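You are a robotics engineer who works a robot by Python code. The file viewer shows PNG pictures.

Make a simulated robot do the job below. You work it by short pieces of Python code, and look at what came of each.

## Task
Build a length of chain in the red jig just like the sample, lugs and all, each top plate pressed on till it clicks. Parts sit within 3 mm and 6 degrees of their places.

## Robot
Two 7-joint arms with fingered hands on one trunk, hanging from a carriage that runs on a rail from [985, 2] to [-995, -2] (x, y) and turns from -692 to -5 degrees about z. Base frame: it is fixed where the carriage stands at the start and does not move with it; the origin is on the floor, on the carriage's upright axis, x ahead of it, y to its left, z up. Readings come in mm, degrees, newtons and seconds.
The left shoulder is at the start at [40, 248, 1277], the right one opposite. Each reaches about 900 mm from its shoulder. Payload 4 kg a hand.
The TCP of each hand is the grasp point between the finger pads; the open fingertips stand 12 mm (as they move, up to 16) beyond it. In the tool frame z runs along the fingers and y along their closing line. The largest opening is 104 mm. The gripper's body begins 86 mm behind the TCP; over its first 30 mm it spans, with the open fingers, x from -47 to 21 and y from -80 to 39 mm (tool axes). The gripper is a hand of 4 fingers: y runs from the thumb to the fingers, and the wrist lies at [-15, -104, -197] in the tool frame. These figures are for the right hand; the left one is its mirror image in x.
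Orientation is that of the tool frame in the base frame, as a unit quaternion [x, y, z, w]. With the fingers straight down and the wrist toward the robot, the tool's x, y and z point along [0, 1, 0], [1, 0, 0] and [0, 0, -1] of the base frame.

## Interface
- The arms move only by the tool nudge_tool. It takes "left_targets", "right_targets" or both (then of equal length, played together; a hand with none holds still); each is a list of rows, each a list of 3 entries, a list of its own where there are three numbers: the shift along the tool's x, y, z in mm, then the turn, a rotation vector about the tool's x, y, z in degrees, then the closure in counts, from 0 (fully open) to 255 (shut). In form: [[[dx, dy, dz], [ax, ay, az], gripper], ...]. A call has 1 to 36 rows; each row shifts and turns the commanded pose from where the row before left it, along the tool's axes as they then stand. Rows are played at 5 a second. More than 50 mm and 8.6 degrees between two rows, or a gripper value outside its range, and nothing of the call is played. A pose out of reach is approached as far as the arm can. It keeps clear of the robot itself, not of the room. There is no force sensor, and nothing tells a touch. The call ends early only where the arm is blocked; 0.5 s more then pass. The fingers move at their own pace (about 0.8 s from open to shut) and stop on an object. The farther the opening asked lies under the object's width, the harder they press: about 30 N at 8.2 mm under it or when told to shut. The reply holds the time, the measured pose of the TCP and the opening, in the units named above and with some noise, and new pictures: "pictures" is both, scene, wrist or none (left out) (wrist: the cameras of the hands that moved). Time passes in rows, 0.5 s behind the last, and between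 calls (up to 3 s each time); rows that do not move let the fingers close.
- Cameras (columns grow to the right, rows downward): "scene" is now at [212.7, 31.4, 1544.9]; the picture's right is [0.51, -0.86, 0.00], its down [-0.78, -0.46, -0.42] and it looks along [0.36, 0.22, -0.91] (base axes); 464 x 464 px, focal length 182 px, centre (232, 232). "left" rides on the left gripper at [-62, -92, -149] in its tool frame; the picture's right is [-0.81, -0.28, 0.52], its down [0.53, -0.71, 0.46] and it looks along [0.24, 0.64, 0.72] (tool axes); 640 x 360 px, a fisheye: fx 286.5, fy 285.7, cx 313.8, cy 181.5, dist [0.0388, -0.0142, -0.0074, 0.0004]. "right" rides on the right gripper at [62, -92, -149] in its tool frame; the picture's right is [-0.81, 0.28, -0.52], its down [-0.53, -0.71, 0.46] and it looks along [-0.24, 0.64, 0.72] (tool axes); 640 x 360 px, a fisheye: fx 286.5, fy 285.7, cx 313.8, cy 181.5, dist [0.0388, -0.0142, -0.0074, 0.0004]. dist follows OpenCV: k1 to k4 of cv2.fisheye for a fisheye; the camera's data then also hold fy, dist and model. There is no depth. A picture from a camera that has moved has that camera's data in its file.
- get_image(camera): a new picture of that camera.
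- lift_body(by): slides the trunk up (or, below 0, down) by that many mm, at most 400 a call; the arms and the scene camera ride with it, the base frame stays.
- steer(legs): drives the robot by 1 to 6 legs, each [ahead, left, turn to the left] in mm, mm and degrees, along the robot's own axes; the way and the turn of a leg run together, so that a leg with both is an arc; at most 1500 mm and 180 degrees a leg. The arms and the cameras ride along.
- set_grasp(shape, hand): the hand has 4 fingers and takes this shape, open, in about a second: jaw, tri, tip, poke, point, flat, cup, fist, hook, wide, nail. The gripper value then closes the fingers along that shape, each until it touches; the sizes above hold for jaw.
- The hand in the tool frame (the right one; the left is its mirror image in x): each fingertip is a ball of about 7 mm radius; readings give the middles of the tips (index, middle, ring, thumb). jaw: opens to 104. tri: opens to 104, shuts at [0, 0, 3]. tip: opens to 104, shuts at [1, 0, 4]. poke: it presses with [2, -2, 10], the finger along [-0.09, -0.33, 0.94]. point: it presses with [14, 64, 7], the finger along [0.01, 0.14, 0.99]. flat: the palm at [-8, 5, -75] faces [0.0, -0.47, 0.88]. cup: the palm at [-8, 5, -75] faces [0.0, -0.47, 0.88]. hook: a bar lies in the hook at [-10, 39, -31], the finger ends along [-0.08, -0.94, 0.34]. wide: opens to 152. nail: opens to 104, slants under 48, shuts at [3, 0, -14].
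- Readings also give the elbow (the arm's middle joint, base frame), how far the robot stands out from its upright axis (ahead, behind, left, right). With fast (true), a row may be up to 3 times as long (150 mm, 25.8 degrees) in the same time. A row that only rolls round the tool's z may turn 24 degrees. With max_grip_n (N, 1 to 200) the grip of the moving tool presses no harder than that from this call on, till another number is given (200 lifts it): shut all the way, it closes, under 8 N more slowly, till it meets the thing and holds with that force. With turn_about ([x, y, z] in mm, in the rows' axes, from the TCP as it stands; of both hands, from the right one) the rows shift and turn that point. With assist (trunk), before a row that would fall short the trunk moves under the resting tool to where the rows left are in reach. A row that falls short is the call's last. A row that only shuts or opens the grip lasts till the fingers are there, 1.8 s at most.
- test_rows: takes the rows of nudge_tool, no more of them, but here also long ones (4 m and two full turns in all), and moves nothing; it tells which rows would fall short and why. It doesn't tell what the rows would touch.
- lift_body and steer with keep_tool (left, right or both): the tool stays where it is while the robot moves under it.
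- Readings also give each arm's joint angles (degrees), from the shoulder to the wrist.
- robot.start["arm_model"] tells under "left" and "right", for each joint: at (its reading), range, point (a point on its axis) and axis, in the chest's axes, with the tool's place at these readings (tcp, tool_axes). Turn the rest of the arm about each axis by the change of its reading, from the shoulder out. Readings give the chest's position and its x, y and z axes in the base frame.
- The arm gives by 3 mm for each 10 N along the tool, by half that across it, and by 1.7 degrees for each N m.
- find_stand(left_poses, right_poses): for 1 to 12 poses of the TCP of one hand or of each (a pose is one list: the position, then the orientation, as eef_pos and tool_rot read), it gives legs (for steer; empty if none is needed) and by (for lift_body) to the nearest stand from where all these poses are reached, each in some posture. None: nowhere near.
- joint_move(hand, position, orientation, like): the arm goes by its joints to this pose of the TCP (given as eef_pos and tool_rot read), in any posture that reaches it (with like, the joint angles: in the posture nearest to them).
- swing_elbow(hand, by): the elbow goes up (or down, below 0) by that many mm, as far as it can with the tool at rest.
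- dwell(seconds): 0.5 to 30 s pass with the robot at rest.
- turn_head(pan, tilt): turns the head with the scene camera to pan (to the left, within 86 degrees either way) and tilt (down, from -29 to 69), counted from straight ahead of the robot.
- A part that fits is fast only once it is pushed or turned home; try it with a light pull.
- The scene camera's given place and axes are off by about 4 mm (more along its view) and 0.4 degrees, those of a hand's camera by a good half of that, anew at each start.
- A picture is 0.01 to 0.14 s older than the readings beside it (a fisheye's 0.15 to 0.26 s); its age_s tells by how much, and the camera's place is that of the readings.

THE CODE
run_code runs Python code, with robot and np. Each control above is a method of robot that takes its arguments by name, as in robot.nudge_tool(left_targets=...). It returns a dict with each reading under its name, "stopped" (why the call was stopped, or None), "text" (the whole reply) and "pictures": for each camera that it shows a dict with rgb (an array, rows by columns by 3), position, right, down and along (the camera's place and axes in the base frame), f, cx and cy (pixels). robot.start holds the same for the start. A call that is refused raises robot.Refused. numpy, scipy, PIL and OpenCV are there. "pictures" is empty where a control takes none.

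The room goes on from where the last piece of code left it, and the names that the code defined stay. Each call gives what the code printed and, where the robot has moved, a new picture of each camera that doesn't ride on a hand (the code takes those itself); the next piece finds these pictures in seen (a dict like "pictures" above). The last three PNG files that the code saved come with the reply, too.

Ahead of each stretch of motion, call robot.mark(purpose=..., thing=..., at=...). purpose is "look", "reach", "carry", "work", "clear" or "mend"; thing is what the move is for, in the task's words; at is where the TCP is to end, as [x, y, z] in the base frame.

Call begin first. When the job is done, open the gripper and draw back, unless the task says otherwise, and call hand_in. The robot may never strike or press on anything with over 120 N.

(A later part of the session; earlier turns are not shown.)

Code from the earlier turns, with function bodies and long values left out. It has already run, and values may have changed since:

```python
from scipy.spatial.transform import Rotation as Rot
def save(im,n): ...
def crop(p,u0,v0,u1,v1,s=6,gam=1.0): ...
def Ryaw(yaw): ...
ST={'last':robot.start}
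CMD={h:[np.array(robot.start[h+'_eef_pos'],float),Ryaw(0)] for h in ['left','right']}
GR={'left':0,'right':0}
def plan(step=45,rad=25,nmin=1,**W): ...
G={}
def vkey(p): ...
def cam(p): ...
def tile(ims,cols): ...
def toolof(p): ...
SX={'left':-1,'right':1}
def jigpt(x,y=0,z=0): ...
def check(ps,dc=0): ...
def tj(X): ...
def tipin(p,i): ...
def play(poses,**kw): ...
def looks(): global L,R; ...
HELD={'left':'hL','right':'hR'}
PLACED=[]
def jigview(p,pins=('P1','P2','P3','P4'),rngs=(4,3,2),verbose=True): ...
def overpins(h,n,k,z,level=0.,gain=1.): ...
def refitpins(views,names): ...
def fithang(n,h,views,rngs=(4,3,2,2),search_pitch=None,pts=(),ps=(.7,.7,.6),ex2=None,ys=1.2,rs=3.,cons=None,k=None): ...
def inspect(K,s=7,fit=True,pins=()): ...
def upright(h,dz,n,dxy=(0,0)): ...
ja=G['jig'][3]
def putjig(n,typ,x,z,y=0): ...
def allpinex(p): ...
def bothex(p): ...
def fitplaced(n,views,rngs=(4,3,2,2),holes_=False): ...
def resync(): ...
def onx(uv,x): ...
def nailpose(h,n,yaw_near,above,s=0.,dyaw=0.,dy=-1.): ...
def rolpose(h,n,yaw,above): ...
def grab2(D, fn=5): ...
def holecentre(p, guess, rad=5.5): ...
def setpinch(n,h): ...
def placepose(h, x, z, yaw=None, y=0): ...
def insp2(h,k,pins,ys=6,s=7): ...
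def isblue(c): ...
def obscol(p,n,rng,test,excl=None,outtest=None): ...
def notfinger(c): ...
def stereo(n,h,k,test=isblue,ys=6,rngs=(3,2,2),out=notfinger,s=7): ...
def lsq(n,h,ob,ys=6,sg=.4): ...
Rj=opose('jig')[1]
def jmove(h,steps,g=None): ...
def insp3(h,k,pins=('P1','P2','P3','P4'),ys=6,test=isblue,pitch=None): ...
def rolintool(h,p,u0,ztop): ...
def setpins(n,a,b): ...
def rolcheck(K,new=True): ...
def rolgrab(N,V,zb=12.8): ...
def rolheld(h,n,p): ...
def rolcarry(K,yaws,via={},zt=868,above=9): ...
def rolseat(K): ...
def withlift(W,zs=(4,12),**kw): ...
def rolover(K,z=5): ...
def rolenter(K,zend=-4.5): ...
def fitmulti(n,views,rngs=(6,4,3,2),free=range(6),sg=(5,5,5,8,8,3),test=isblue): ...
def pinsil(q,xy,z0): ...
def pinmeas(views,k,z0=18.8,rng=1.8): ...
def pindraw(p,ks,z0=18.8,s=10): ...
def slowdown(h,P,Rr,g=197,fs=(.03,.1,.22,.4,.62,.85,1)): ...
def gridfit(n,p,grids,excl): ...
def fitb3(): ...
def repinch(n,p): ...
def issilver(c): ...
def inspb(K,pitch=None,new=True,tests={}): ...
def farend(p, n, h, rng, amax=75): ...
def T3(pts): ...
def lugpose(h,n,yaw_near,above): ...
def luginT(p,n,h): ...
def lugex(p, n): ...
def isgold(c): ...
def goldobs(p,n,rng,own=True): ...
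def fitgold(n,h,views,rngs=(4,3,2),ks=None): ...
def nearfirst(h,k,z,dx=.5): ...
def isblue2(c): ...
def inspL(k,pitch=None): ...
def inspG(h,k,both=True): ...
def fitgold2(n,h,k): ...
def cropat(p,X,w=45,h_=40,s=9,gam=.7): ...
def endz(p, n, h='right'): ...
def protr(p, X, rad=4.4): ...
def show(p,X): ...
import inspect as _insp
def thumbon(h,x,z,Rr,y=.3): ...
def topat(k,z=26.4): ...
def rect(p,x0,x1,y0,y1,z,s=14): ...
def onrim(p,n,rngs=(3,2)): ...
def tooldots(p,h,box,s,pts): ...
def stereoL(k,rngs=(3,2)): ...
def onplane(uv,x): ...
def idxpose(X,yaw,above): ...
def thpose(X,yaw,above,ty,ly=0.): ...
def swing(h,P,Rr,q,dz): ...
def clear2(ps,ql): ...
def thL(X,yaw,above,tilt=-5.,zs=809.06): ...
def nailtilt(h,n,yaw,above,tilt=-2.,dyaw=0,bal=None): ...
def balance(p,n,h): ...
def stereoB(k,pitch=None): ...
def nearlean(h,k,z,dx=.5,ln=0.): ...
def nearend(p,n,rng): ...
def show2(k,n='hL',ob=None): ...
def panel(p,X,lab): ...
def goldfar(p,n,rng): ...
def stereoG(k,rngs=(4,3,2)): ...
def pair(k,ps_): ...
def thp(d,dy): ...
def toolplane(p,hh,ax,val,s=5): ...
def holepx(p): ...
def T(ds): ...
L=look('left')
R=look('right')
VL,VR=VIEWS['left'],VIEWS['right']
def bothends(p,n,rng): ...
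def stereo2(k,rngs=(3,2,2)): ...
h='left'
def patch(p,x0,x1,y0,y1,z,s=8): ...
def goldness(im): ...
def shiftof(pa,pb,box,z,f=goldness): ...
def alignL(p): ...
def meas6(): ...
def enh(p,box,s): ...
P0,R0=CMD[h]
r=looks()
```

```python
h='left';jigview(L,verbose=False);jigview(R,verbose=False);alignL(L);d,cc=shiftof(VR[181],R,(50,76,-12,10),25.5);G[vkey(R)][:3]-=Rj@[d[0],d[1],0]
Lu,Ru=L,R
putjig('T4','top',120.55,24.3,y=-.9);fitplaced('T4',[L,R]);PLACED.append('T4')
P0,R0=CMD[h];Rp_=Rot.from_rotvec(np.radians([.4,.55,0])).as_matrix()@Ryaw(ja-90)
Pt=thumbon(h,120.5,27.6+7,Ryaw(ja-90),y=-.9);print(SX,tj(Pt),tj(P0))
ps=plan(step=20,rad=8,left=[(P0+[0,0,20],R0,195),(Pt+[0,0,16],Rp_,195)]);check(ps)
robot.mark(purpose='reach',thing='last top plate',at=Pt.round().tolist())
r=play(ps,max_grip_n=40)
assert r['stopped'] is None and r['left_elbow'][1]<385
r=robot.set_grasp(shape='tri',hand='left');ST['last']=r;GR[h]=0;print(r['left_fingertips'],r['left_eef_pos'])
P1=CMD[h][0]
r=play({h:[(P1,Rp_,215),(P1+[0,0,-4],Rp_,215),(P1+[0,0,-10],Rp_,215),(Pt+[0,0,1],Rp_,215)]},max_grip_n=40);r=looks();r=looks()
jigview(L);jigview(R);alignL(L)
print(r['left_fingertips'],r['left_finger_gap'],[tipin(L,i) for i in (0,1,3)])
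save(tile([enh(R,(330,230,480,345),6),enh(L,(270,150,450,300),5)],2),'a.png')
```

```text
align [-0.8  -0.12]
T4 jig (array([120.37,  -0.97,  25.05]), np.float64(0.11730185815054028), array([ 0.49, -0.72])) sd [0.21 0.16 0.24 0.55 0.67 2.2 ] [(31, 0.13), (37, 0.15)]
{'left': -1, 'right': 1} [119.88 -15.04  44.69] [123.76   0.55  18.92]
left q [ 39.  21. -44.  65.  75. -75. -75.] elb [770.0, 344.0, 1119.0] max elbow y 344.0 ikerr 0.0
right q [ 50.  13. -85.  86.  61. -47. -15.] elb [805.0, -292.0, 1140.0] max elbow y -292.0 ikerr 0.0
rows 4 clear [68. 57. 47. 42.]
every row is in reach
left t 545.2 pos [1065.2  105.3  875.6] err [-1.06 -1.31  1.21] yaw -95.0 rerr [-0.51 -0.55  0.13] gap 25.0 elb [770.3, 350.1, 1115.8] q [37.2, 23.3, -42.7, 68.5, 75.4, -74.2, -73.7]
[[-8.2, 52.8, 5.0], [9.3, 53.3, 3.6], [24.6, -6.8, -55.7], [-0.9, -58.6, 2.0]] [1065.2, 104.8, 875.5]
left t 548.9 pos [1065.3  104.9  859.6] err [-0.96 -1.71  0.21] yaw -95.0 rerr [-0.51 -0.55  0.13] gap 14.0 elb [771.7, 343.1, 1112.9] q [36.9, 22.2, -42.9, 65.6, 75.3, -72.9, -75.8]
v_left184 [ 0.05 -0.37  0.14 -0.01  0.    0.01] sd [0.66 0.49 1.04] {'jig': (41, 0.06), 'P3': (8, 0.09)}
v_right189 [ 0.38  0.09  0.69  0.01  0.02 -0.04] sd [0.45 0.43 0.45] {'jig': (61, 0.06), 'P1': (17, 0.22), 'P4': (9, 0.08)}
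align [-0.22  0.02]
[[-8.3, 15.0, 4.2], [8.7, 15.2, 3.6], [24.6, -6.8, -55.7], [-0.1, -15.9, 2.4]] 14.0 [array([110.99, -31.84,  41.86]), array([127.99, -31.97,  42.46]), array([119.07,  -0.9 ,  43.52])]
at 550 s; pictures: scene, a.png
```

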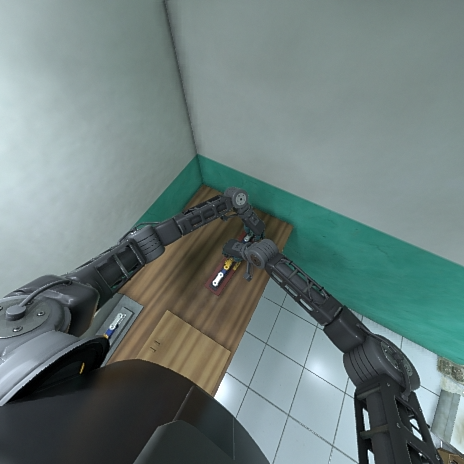

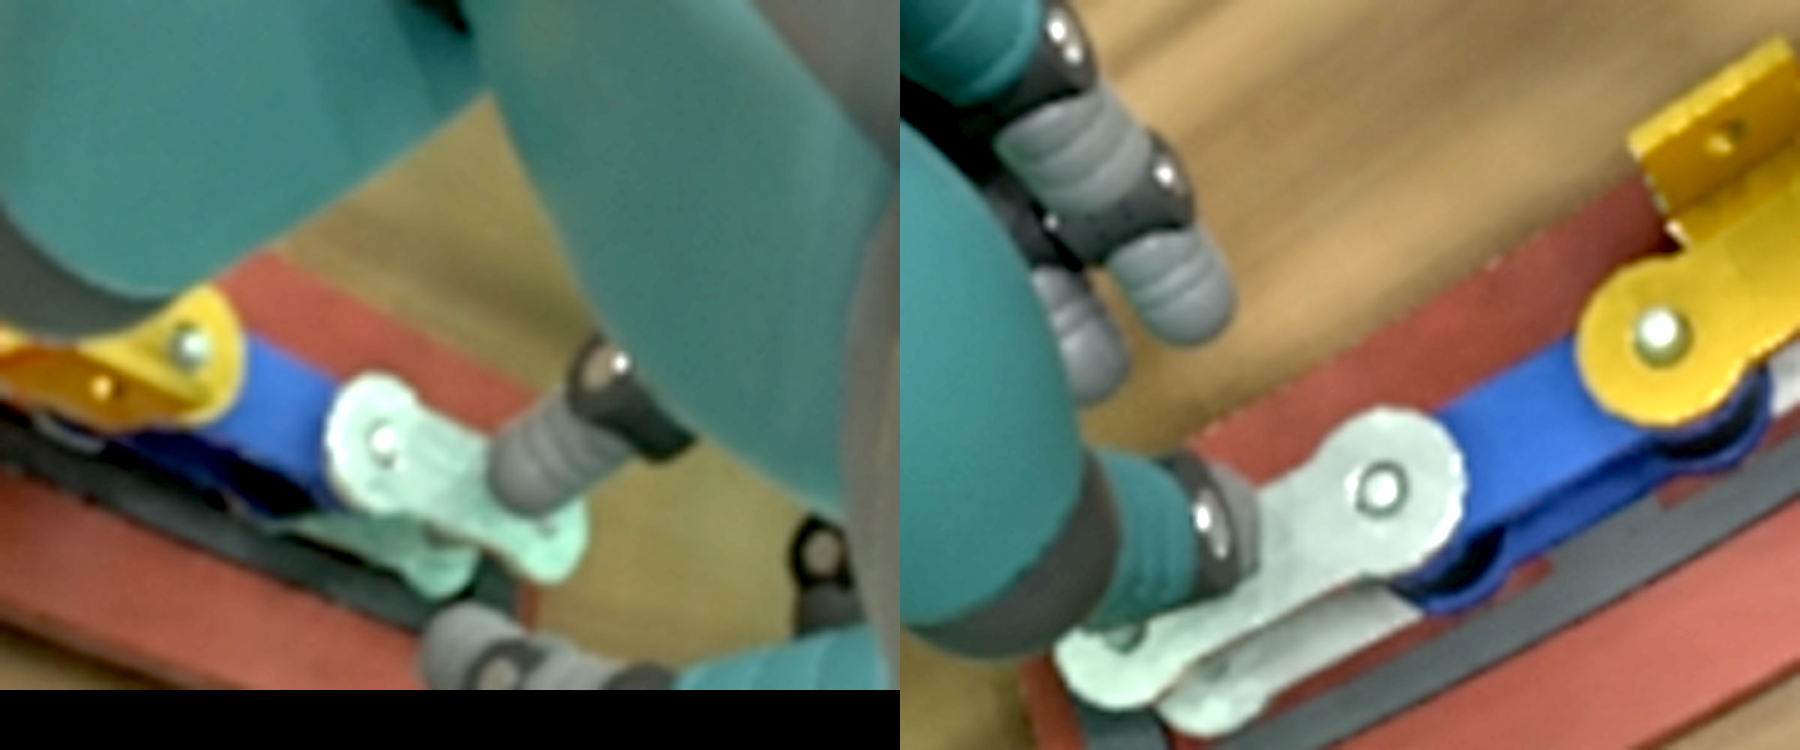

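```python
for p in VR:
    rd=p.get('rd')
    if rd and rd.get('right_shape')=='tri' and (355<rd['t']<368 or 410<rd['t']<430 or 460<rd['t']<490) and vkey(p) in G:
        print(p['id'],rd['t'],'cmd',tj(p['cmd'][0]),'tcp',tj(toolof(p)[0]),'thumb',rd['right_fingertips'][3],tipin(p,3),rd['right_finger_gap'])
print(tj(CMD['left'][0]),tj(toolof(L)[0]))
```

```text
113 358.2 cmd [-45.06  20.56  40.41] tcp [-41.72  16.47  43.54] thumb [0.2, -4.5, 2.3] [-41.4   10.99  41.14] 0.1
114 359.8 cmd [-45.06  20.56  42.81] tcp [-42.28  15.95  45.73] thumb [0.2, -4.5, 2.3] [-41.96  10.47  43.33] 0.1
115 362.5 cmd [-45.06  20.56  68.61] tcp [-42.17  16.14  72.2 ] thumb [-0.4, -20.2, 3.4] [-42.31  -5.04  68.6 ] 24.6
116 364.5 cmd [-124.17   21.98   41.36] tcp [-120.08   17.08   44.8 ] thumb [-0.2, -16.5, 3.3] [-118.85   -0.34   41.28] 14.5
117 366.2 cmd [-125.17   22.58   23.86] tcp [-120.28   20.52   39.34] thumb [0.8, -17.0, 2.4] [-120.08    2.57   36.87] 14.9
152 463.0 cmd [-121.86   21.14   43.3 ] tcp [-121.04   16.39   45.64] thumb [-0.2, -14.9, 3.4] [-119.73    0.58   42.03] 13.9
153 463.5 cmd [-121.86   21.14   43.3 ] tcp [-120.98   16.36   45.69] thumb [-0.4, -15.8, 3.8] [-119.47   -0.34   41.68] 14.8
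154 465.5 cmd [-121.86   19.54   21.8 ] tcp [-119.39   16.86   38.99] thumb [0.7, -17.4, 3.9] [-118.97   -1.48   34.99] 14.3
155 467.7 cmd [-121.86    5.74   29.8 ] tcp [-119.74   -0.09   32.67] thumb [0.0, -21.0, 2.3] [-118.57  -22.01   30.11] 26.9
157 469.9 cmd [-122.56    7.24   28.2 ] tcp [-120.04    2.02   30.84] thumb [0.2, -16.3, 3.0] [-119.12  -15.2    27.62] 12.6
158 471.2 cmd [-122.56    7.24   31.2 ] tcp [-120.85    2.74   33.26] thumb [0.2, -16.3, 3.0] [-119.94  -14.49   30.07] 12.7
159 475.5 cmd [-83.01  13.28  51.2 ] tcp [-79.01   7.65  53.67] thumb [-0.6, -21.2, 3.5] [-77.23 -14.45  49.9 ] 25.4
160 477.8 cmd [-107.62   83.32   10.13] tcp [-104.12   76.31   11.53] thumb [-0.6, -21.2, 3.5] [-91.22  58.26   7.82] 25.4
161 480.5 cmd [-106.34   84.68    2.23] tcp [-104.46   79.51    4.77] thumb [0.7, -8.9, 3.0] [-99.11  71.25   1.64] 0.0
162 483.6 cmd [37.19 -7.69 53.51] tcp [ 42.94 -11.76  57.25] thumb [0.7, -8.9, 3.0] [ 42.67 -21.6   54.12] 0.0
163 484.9 cmd [34.   -7.55 45.29] tcp [ 38.51 -11.38  49.03] thumb [0.7, -8.9, 3.0] [ 38.4  -21.21  45.88] 0.0
164 486.3 cmd [34.9  -7.9  40.29] tcp [ 39.96 -11.4   44.13] thumb [0.7, -8.9, 3.0] [ 39.85 -21.22  40.97] 0.0
165 488.5 cmd [34.9  -7.9  38.29] tcp [ 39.79 -12.02  41.06] thumb [0.0, -16.0, 3.0] [ 40.12 -28.97  37.86] 15.5
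[119.88 -15.04  45.69] [119.88 -17.39  46.01]
at 550 s; pictures: none, as the robot has not moved
```

```python
Lb4,Rb4=L,R
robot.mark(purpose='work',thing='last top plate',at=(CMD[h][0]+[0,0,-8]).round().tolist())
Ppre=CMD[h][0].copy()
r=play({h:jmove(h,[(1.2,.3,-4),(1.3,.5,-8),(1.3,.7,-12),(1.3,.9,-16),(1.3,1.1,-19.5),(1.3,1.2,-22.3),(1.3,1.2,-22.3)],215)},max_grip_n=40);print(r['text'].split('t: ')[0],r['stopped']);r=looks()
jigview(L);jigview(R);alignL(L);d,cc=shiftof(VR[181],R,(50,76,-12,10),25.5);G[vkey(R)][:3]-=Rj@[d[0],d[1],0]
print(r['left_fingertips'],r['left_finger_gap'],[tipin(L,i) for i in (0,1,3)],'force ~',(tj(toolof(L)[0])[2]-tj(CMD[h][0])[2]-.3)/.3)
save(tile([enh(Rb4,(370,275,460,345),10),enh(R,(370,275,460,345),10),enh(Lb4,(290,200,380,300),8),enh(L,(290,200,380,300),8)],2),'a.png')
g0=G['T4'].copy();fitplaced('T4',[L,R])
```

```text
left t 551.8 pos [1070.1  105.5  851.2] err [ 2.44 -2.19 14.11] yaw -94.8 rerr [ 0.06 -0.57  0.35] gap 16.2 elb [771.0, 339.0, 1116.3] q [37.3, 21.2, -43.2, 63.3, 74.7, -72.4, -76.7]
 None
v_left185 [-0.07 -0.85  0.24 -0.02 -0.01 -0.04] sd [1.2  0.49 1.14] {'jig': (36, 0.05), 'P3': (8, 0.11)}
v_right190 [-1.03 -1.04  0.25 -0.03  0.03  0.06] sd [0.44 0.43 0.41] {'jig': (63, 0.08), 'P1': (17, 0.23), 'P4': (9, 0.06)}
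align [0.6  0.08]
[[-8.3, 15.0, 4.2], [8.7, 15.2, 3.6], [24.6, -6.8, -55.7], [-1.9, -16.0, 2.7]] 14.4 [array([114.78, -30.54,  33.98]), array([131.78, -30.61,  34.56]), array([120.95,   0.5 ,  35.64])] force ~ 48.56355191737277
T4 jig (array([120.14,  -0.67,  23.88]), np.float64(-0.5173239954540492), array([ 0.91, -1.64])) sd [0.22 0.18 0.27 0.65 0.72 2.43] [(23, 0.17), (34, 0.11)]
at 552 s; pictures: scene, a.png
```

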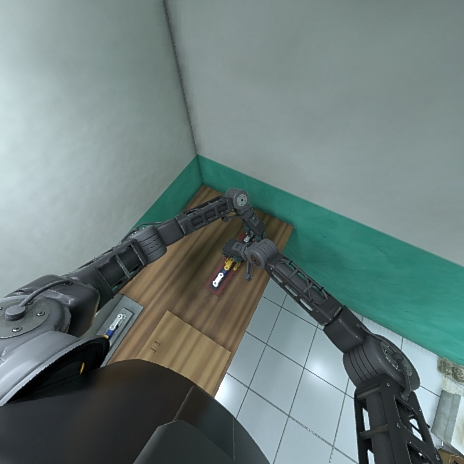

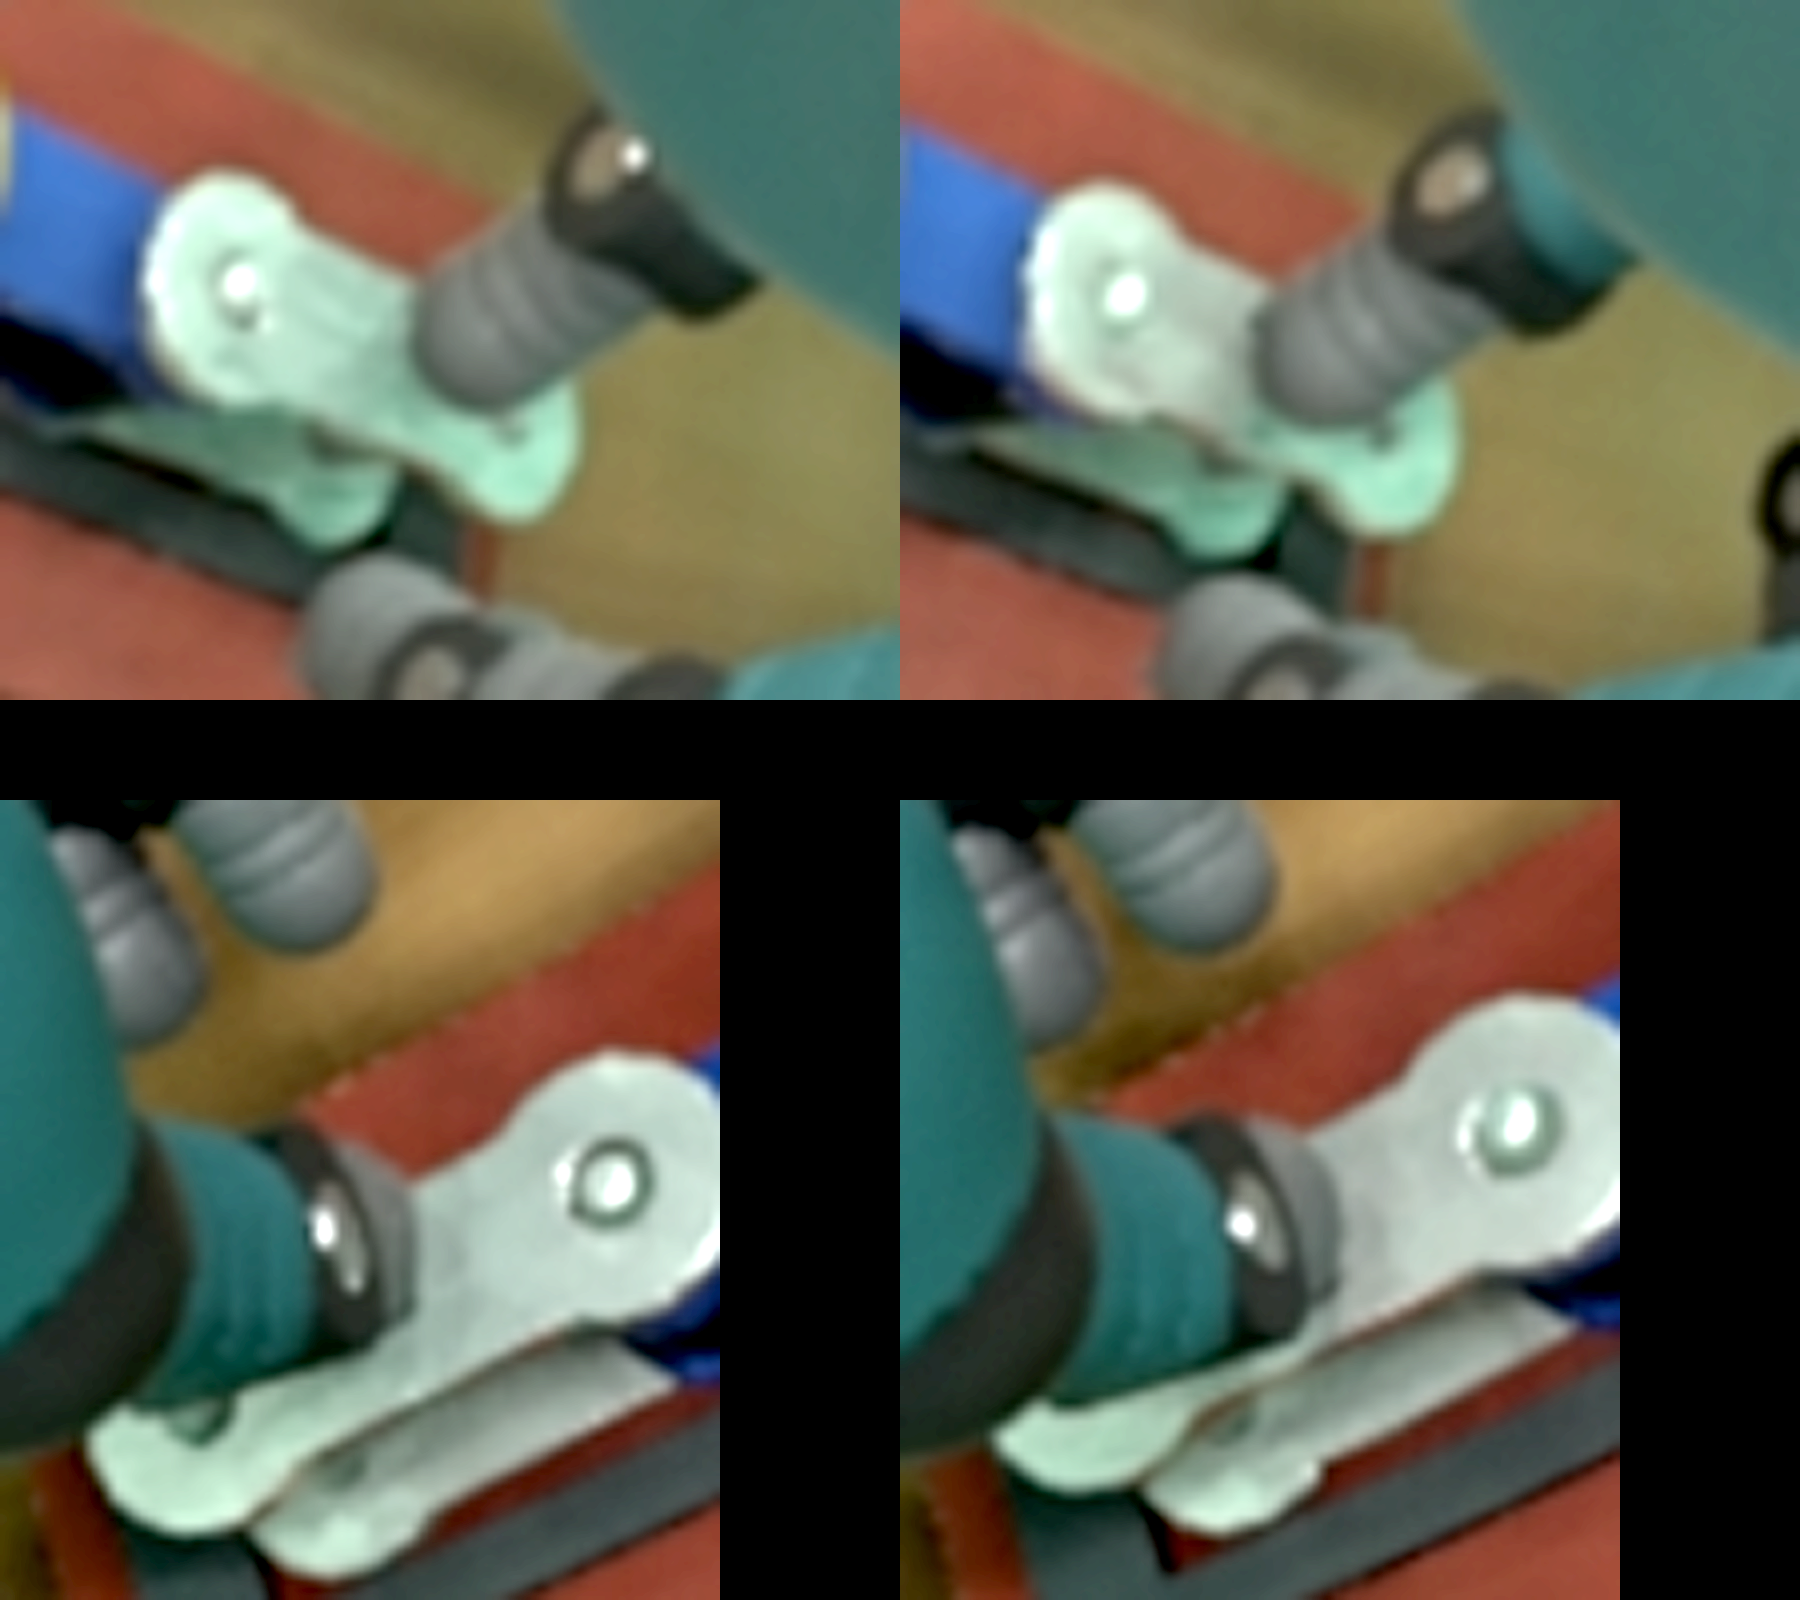

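```python
def whiteness(im): return np.clip((im.min(2)-45)/45,0,1).astype(np.float32)
q_=cam(R)['position'];
for nm,pa,pb in (('R',Rb4,R),('L',Lb4,L)):
    c=tj(cam(pb)['position'])
    for lab,box in (('near',(86,106,-14,12)),('far',(138,156,-15,-2) if nm=='R' else (130,156,2,14))):
        try:
            d,cc=shiftof(pa,pb,box,26.4,whiteness);x=(box[0]+box[1])/2;u=np.array([x-c[0],0-c[1]])/(c[2]-26.4);print(nm,lab,d,round(cc,3),'dz',d@u/(u@u),'dir',u)
        except Exception as e: print(nm,lab,'fail')
save(tile([np.clip(patch(p,80,165,-22,22,26.4,10)*1.5,0,255) for p in (Rb4,R,Lb4,L)],2),'a.png')
ims=[panel(p,topat(k,26.4),'%s pin %d'%(lab,k)) for p,lab in ((Lu,'unpressed L'),(Lb4,'before L'),(L,'pressed L'),(Ru,'unpressed R'),(R,'pressed R')) for k in (6,)]+[panel(L,topat(5,25.5),'pin 5 L')]
save(tile(ims,3),'b.png')
```

```text
R near [-1.15 -0.02] 0.965 dz -0.9744961853907433 dir [0.92 0.5 ]
R far [-1.94 -0.12] 0.976 dz -1.4182786174640774 dir [1.19 0.5 ]
L near [-0.24  0.98] 0.975 dz -1.9793051473633059 dir [ 0.2  -0.46]
L far [-0.29  0.82] 0.868 dz -1.1487641840706793 dir [ 0.49 -0.46]
at 552 s; pictures: a.png, b.png
```

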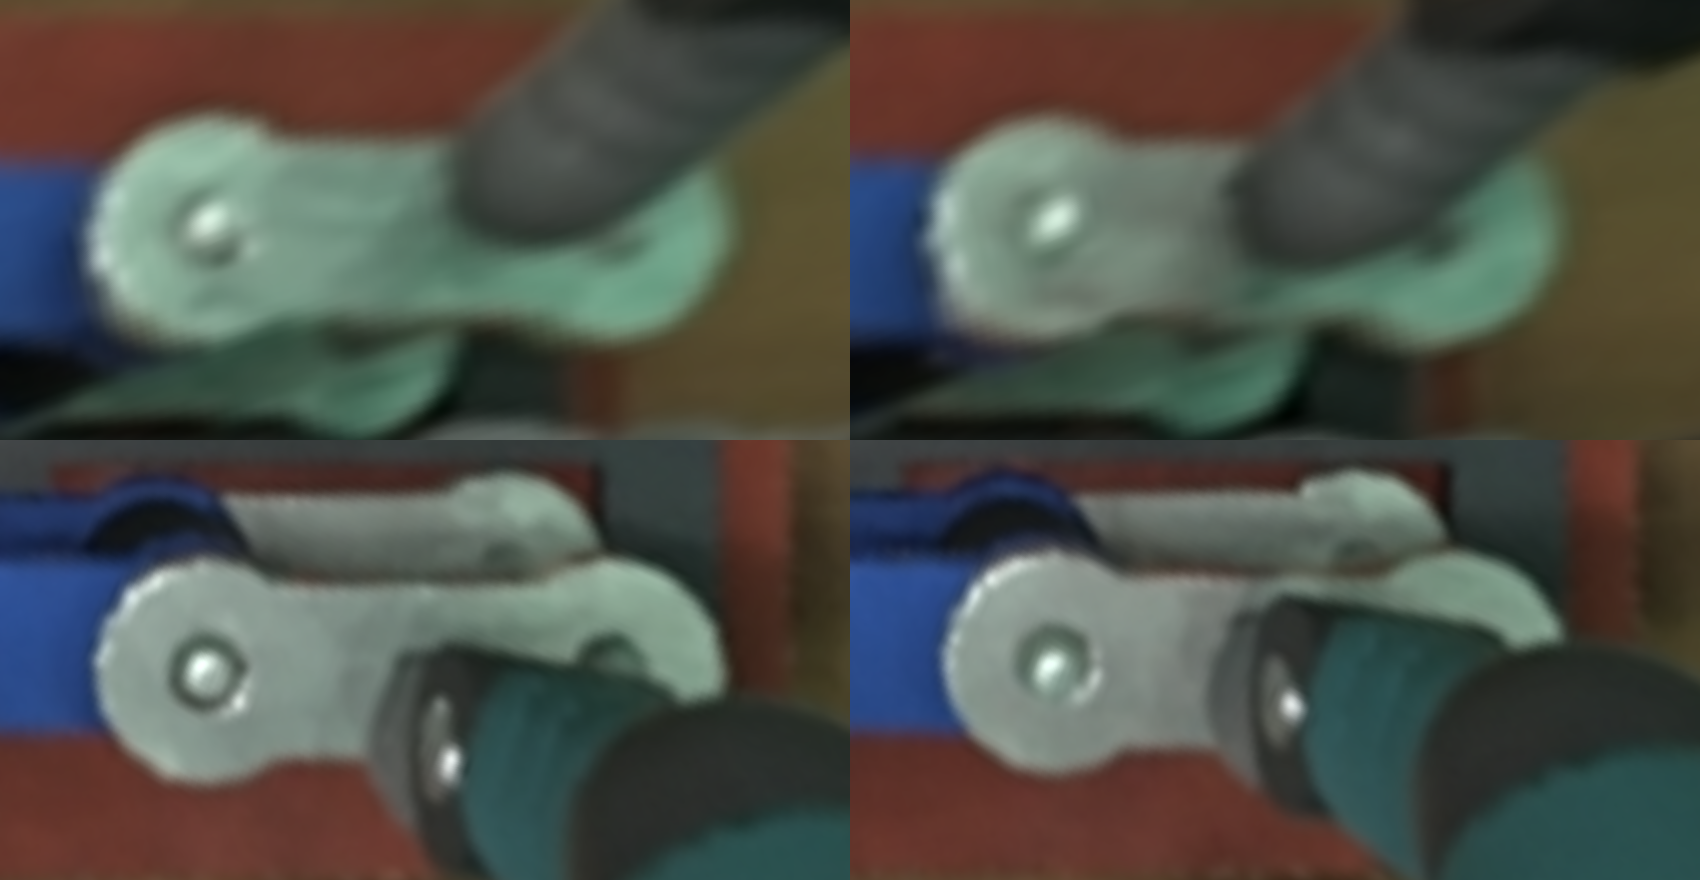

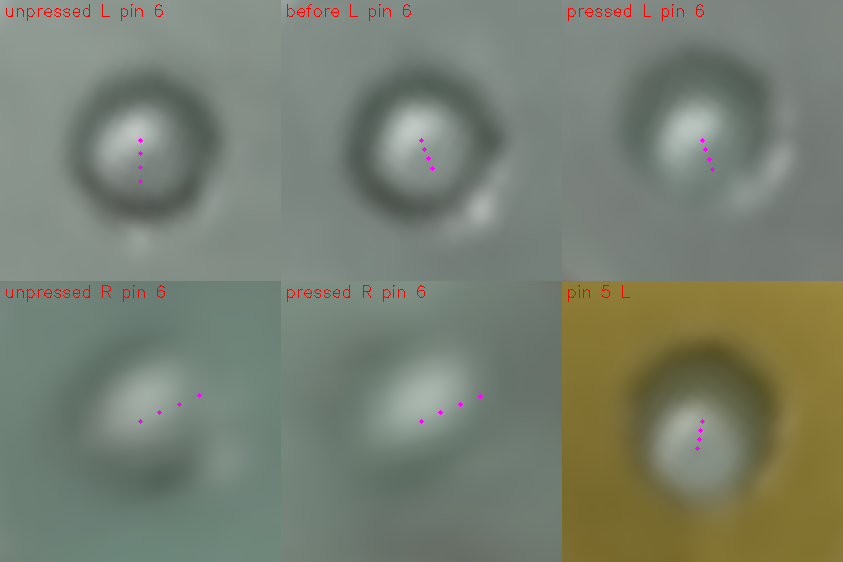

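```python
Lp4,Rp4=L,R
P0,R0=CMD[h]
robot.mark(purpose='work',thing='last top plate',at=jigpt(120.3,-1.8,31).round().tolist())
tg=jigpt(120.9,.5,31.5)
rows=[(P0+[0,0,-2.2],R0,215),(P0+[0,0,-2.2],R0,215),(P0+[0,0,8],R0,215),(Ppre+[0,0,-3],R0,215),(Ppre+Rj@[.4,5,1],R0,205),(Ppre+Rj@[.8,12,0],R0,190),(tg+[0,0,10],R0,190),(tg+[0,0,4],R0,190),(tg,R0,190)]
r=play({h:rows},max_grip_n=40);print(r['text'].split('t: ')[0],r['stopped']);r=looks()
def reg():
    jigview(L,verbose=False);jigview(R,verbose=False);alignL(L);d,cc=shiftof(VR[181],R,(50,76,-12,10),25.5);G[vkey(R)][:3]-=Rj@[d[0],d[1],0]
reg()
print(r['left_fingertips'],r['left_finger_gap'],[tipin(L,i) for i in (0,1,3)])
fitplaced('T4',[L,R])
save(tile([enh(R,(370,275,460,345),10),enh(L,(290,190,400,290),8)],2),'a.png')
```

```text
left t 554.5 pos [1065.5  118.7  846.3] err [-3.17 -3.3   1.1 ] yaw -95.0 rerr [-0.51 -0.43  0.13] gap 24.2 elb [766.7, 347.0, 1111.8] q [36.3, 22.4, -42.1, 63.3, 75.7, -72.7, -78.7]
 None
align [0.79 0.1 ]
[[-9.4, 19.8, 4.4], [9.1, 21.2, 5.1], [24.6, -6.8, -55.7], [0.4, -20.7, 2.8]] 24.2 [array([108.92, -22.86,  27.54]), array([127.43, -24.18,  26.86]), array([118.54,  17.69,  28.97])]
T4 jig (array([120.25,  -0.71,  23.83]), np.float64(-0.27290900429942155), array([0.45, 0.52])) sd [0.22 0.13 0.23 0.46 0.56 2.06] [(28, 0.12), (45, 0.13)]
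at 555 s; pictures: scene, a.png
```

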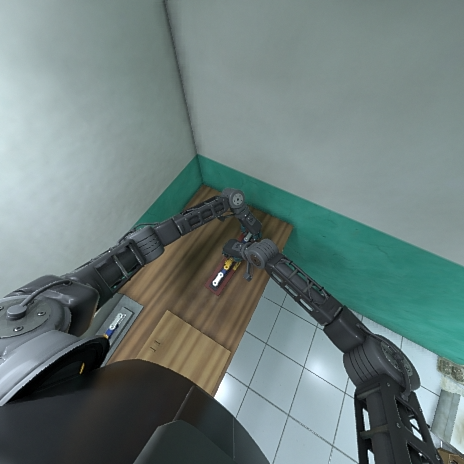

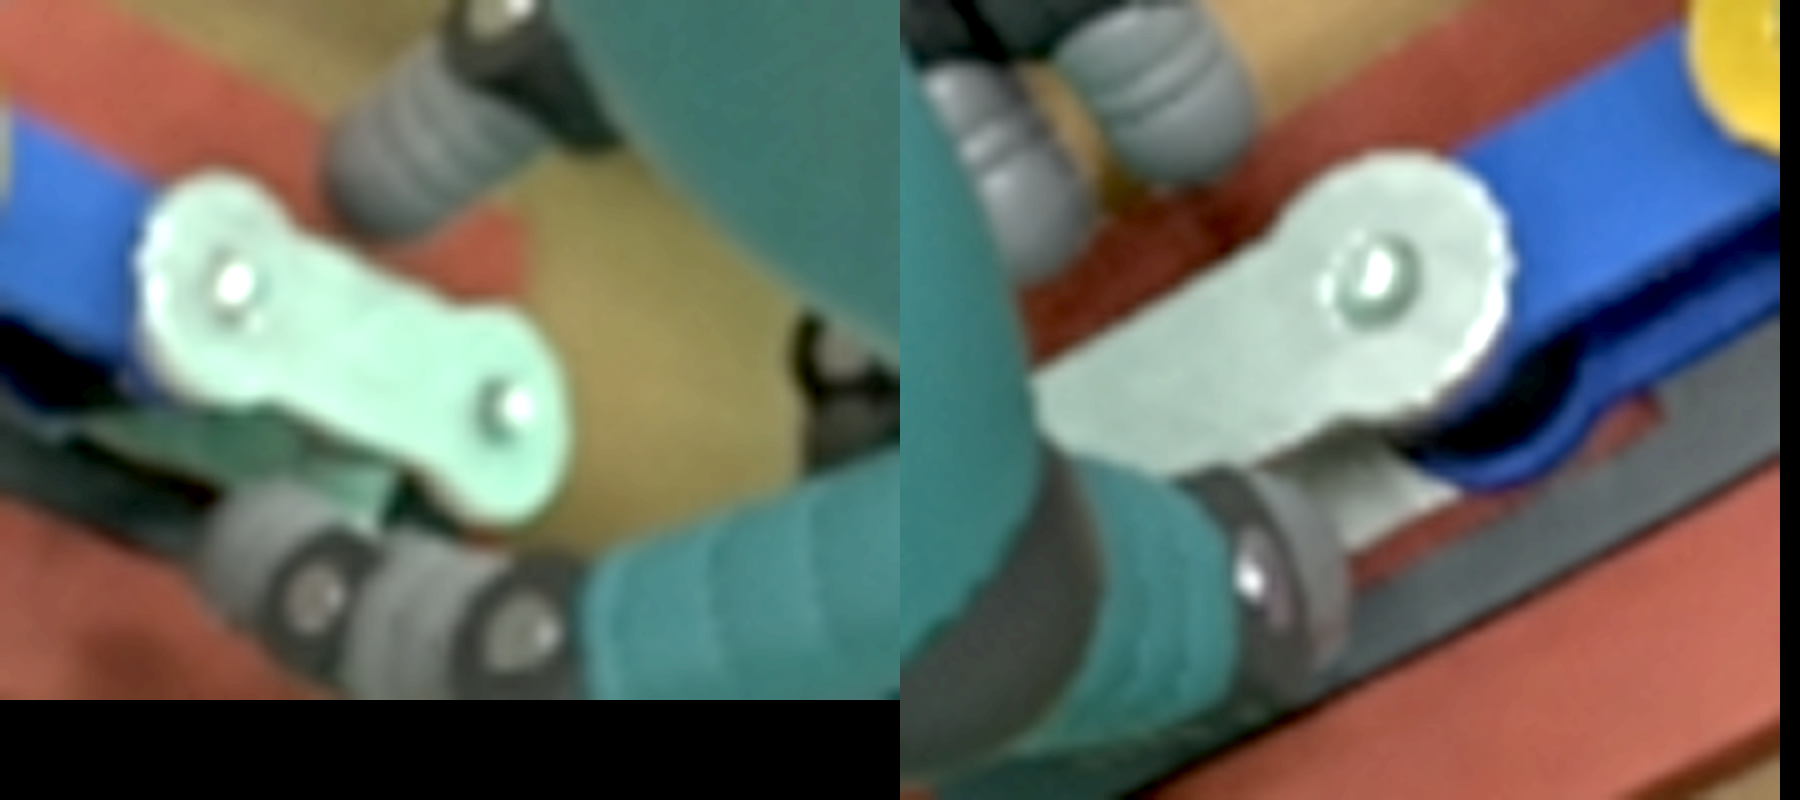

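```python
robot.mark(purpose='work',thing='last top plate',at=(CMD[h][0]+Rj@[1.6,2,-1.3]).round().tolist())
r=play({h:jmove(h,[(1.6,2,-1.3)],190)+jmove(h,[(1.6,2,-1.3)],255)},max_grip_n=5);r=looks();reg()
print(r['left_fingertips'],r['left_finger_gap'],[tipin(L,i) for i in (0,1,3)])
fitplaced('T4',[L,R]);Lq4,Rq4=L,R
save(tile([enh(R,(370,275,460,345),10),enh(L,(290,190,400,290),8)],2),'a.png')
```

```text
left t 556.5 pos [1067.9  122.1  846.5] err [-2.54 -1.75  2.6 ] yaw -95.0 rerr [-0.51 -0.55  0.13] gap 11.5 elb [767.0, 349.6, 1113.6] q [36.6, 22.3, -42.0, 62.5, 75.8, -72.7, -79.3]
align [-0.22  0.1 ]
[[-9.0, 11.9, 3.6], [8.5, 12.8, 3.9], [25.0, -5.4, -62.7], [0.6, -14.8, 3.2]] 11.4 [array([111.42, -12.48,  27.56]), array([128.93, -13.3 ,  27.26]), array([120.89,  14.26,  27.85])]
T4 jig (array([120.05,  -0.27,  23.96]), np.float64(0.25639756388198975), array([ 0.51, -0.89])) sd [0.24 0.21 0.29 0.63 0.67 2.2 ] [(21, 0.21), (30, 0.13)]
at 557 s; pictures: scene, a.png
```

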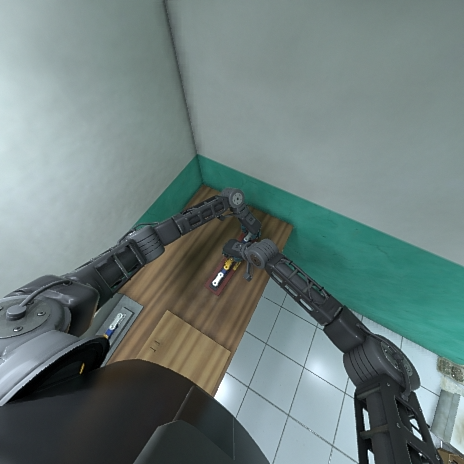

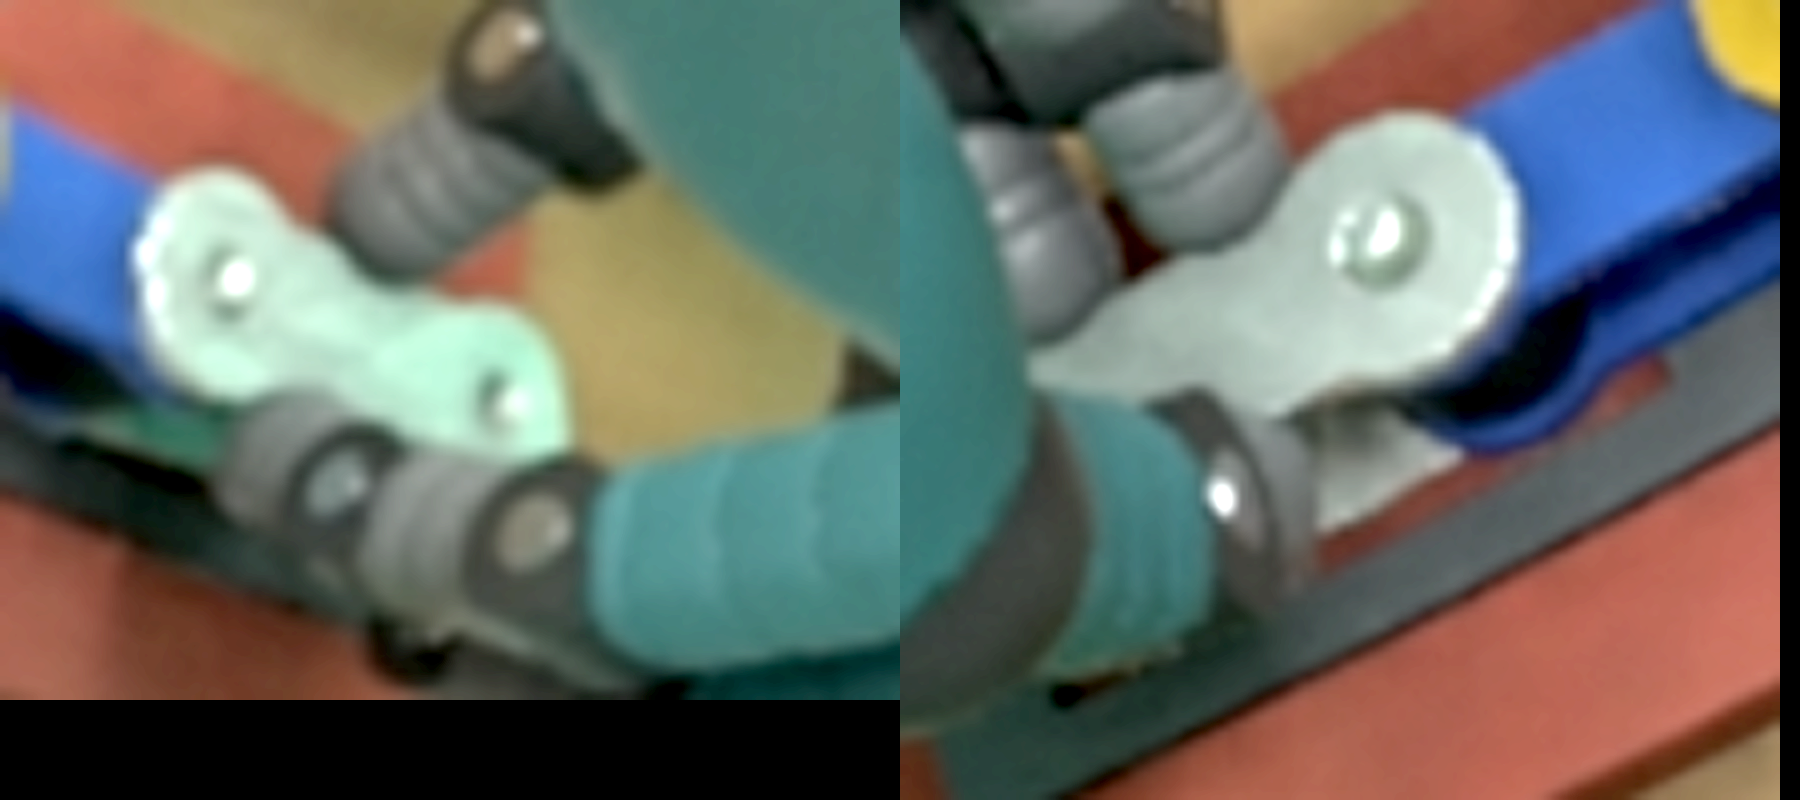

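```python
robot.mark(purpose='work',thing='last top plate',at=(CMD[h][0]+[0,0,4]).round().tolist())
r=play({h:jmove(h,[(0,0,2),(0,0,4)],255)},max_grip_n=5);r=looks()
jigview(L);jigview(R)
print(r['left_fingertips'],r['left_finger_gap'],[tipin(L,i) for i in (0,1,3)])
g4=G['T4'].copy();G['T4'][2]+=2;fitplaced('T4',[L,R]);G['T4'][:]=g4;Ls4,Rs4=L,R
save(tile([enh(Rq4,(360,275,460,345),9),enh(R,(360,275,460,345),9),enh(Lq4,(290,170,440,290),6),enh(L,(290,170,440,290),6)],2),'a.png')
```

```text
left t 557.8 pos [1068.9  120.6  848.8] err [-1.54 -3.25  0.9 ] yaw -94.9 rerr [-0.62 -0.43  0.24] gap 10.7 elb [770.8, 349.0, 1113.6] q [36.7, 22.5, -41.9, 63.2, 75.8, -73.0, -78.8]
v_left188 [-0.06 -0.67  0.22 -0.02 -0.   -0.01] sd [1.2  0.56 1.11] {'jig': (30, 0.06), 'P3': (8, 0.15)}
v_right193 [-0.05 -0.41 -0.76 -0.02 -0.03  0.08] sd [0.46 0.44 0.46] {'jig': (59, 0.06), 'P1': (17, 0.27)}
[[-7.0, 8.6, 3.3], [7.7, 10.5, 3.2], [24.9, -5.1, -64.6], [-0.9, -9.3, 1.9]] 10.0 [array([113.71,  -9.09,  32.63]), array([128.42, -10.93,  32.73]), array([119.74,   8.85,  33.92])]
T4 jig (array([120.26,  -0.47,  23.91]), np.float64(-0.7365471891398556), array([-0.15,  3.32])) sd [0.25 0.25 0.31 0.71 0.72 2.43] [(22, 0.17), (23, 0.19)]
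at 558 s; pictures: scene, a.png
```

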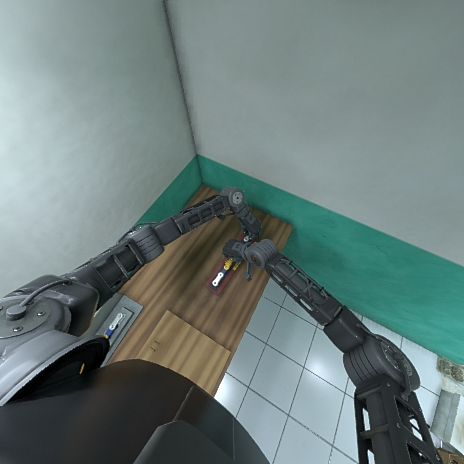

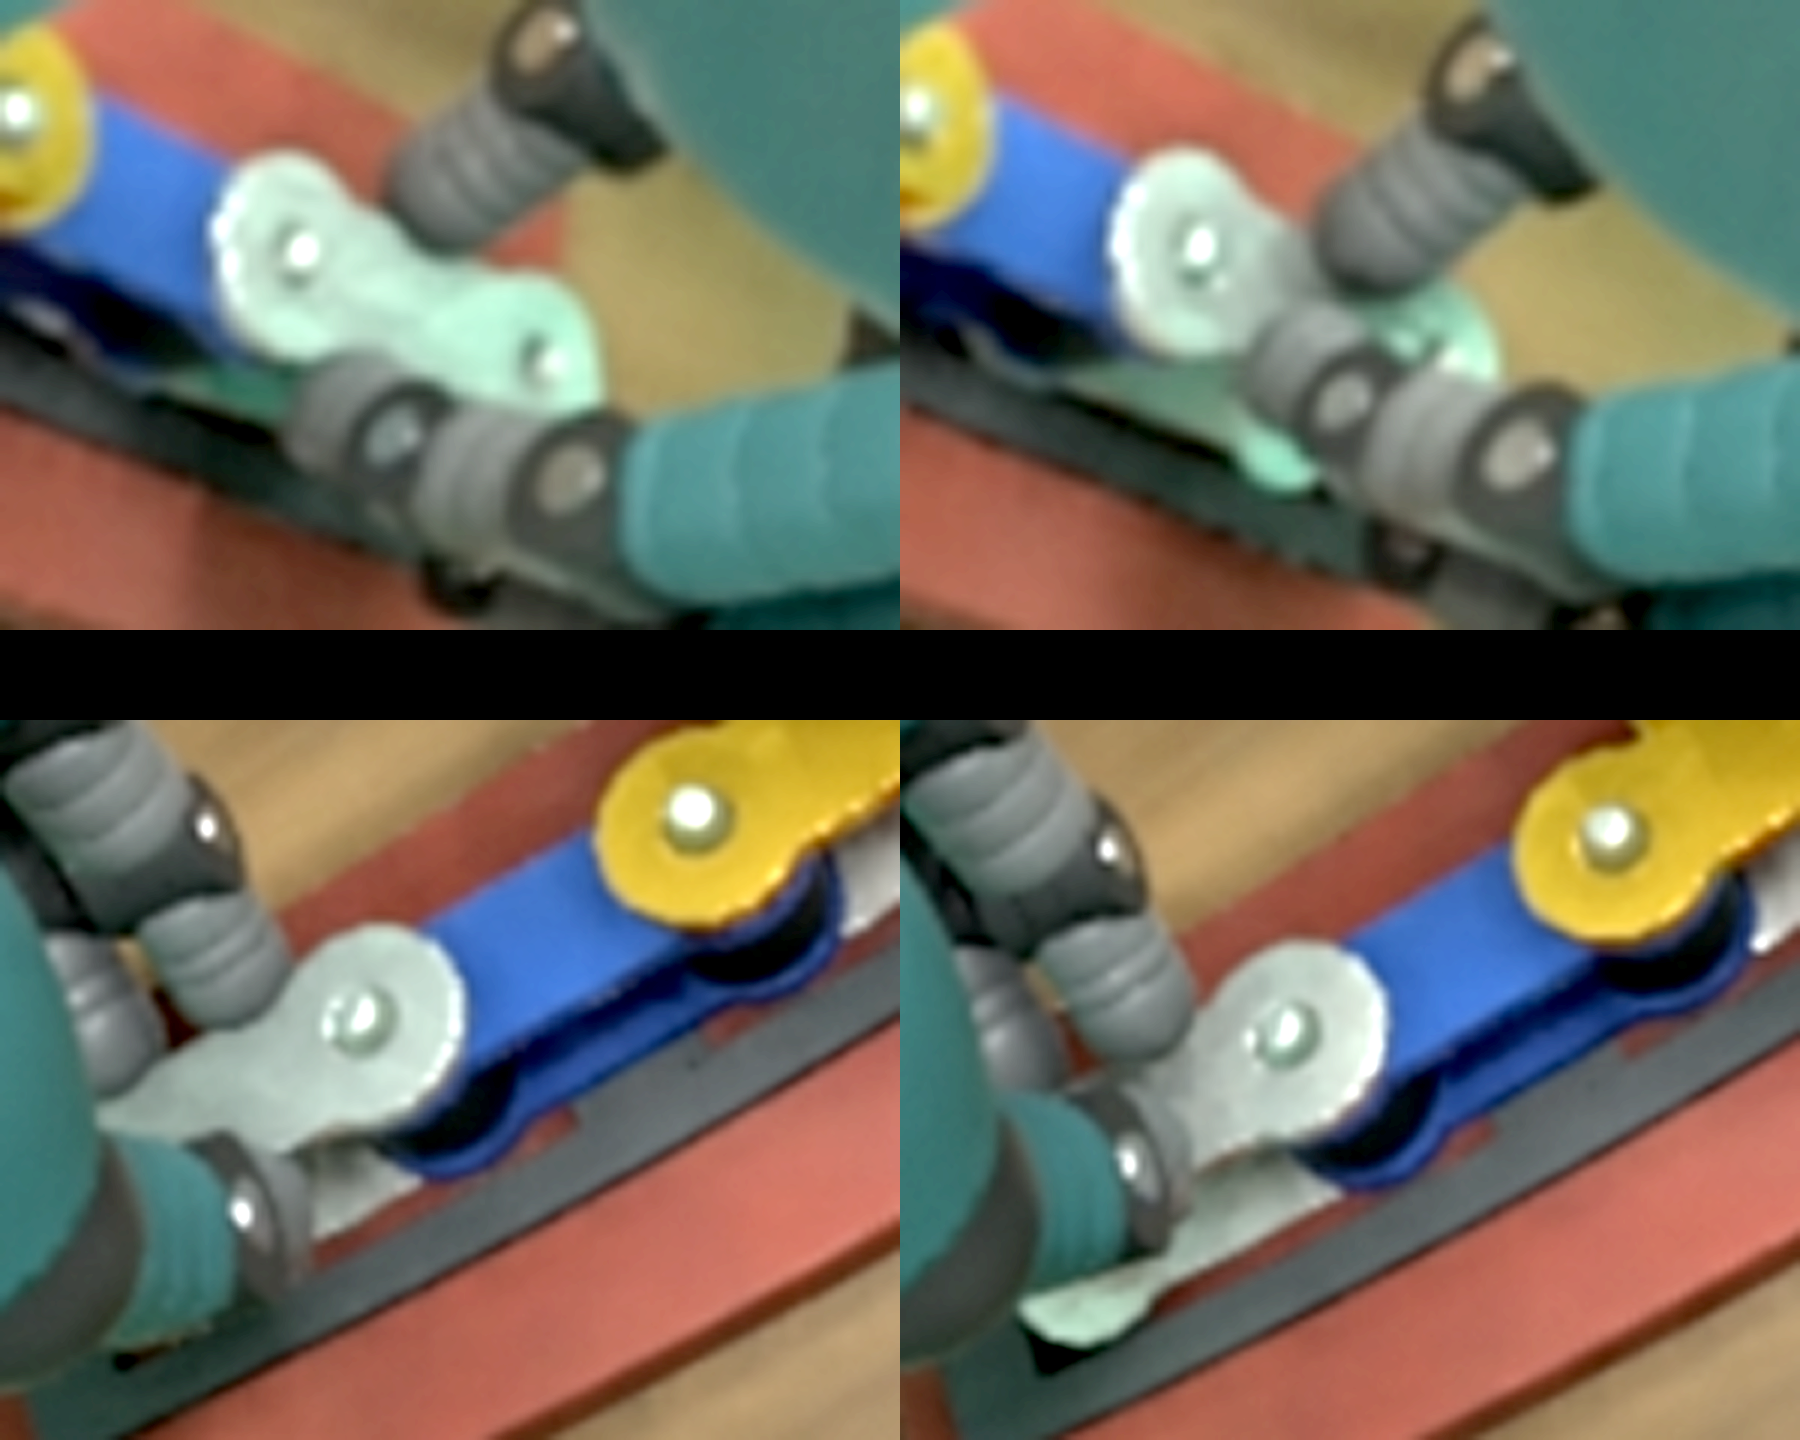

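```python
robot.mark(purpose='work',thing='last top plate',at=(CMD[h][0]+[0,0,-6]).round().tolist())
r=play({h:jmove(h,[(0,0,0)],195)+jmove(h,[(0,-.2,-3),(0,-.3,-6)],195)},max_grip_n=5);r=looks();reg()
print(r['left_fingertips'],r['left_finger_gap'],[tipin(L,i) for i in (0,1,3)])
fitplaced('T4',[L,R])
save(tile([enh(R,(370,275,460,345),10),enh(L,(290,190,400,290),8)],2),'a.png')
```

```text
left t 559.8 pos [1068.9  120.4  843.7] err [-1.52 -3.15  1.8 ] yaw -95.0 rerr [-0.51 -0.43  0.13] gap 25.4 elb [771.8, 346.0, 1111.2] q [36.7, 21.9, -42.0, 61.8, 75.8, -72.6, -79.8]
align [-0.98  0.01]
[[-9.4, 18.4, 3.7], [7.8, 19.2, 3.9], [25.2, -6.9, -54.7], [0.3, -20.3, 3.0]] 25.4 [array([111.98, -18.38,  26.4 ]), array([129.18, -19.11,  26.2 ]), array([121.52,  20.36,  26.92])]
T4 jig (array([120.13,  -0.45,  24.08]), np.float64(-0.746459751492992), array([ 0.26, -1.69])) sd [0.21 0.14 0.23 0.5  0.6  2.14] [(29, 0.1), (39, 0.1)]
at 560 s; pictures: scene, a.png
```

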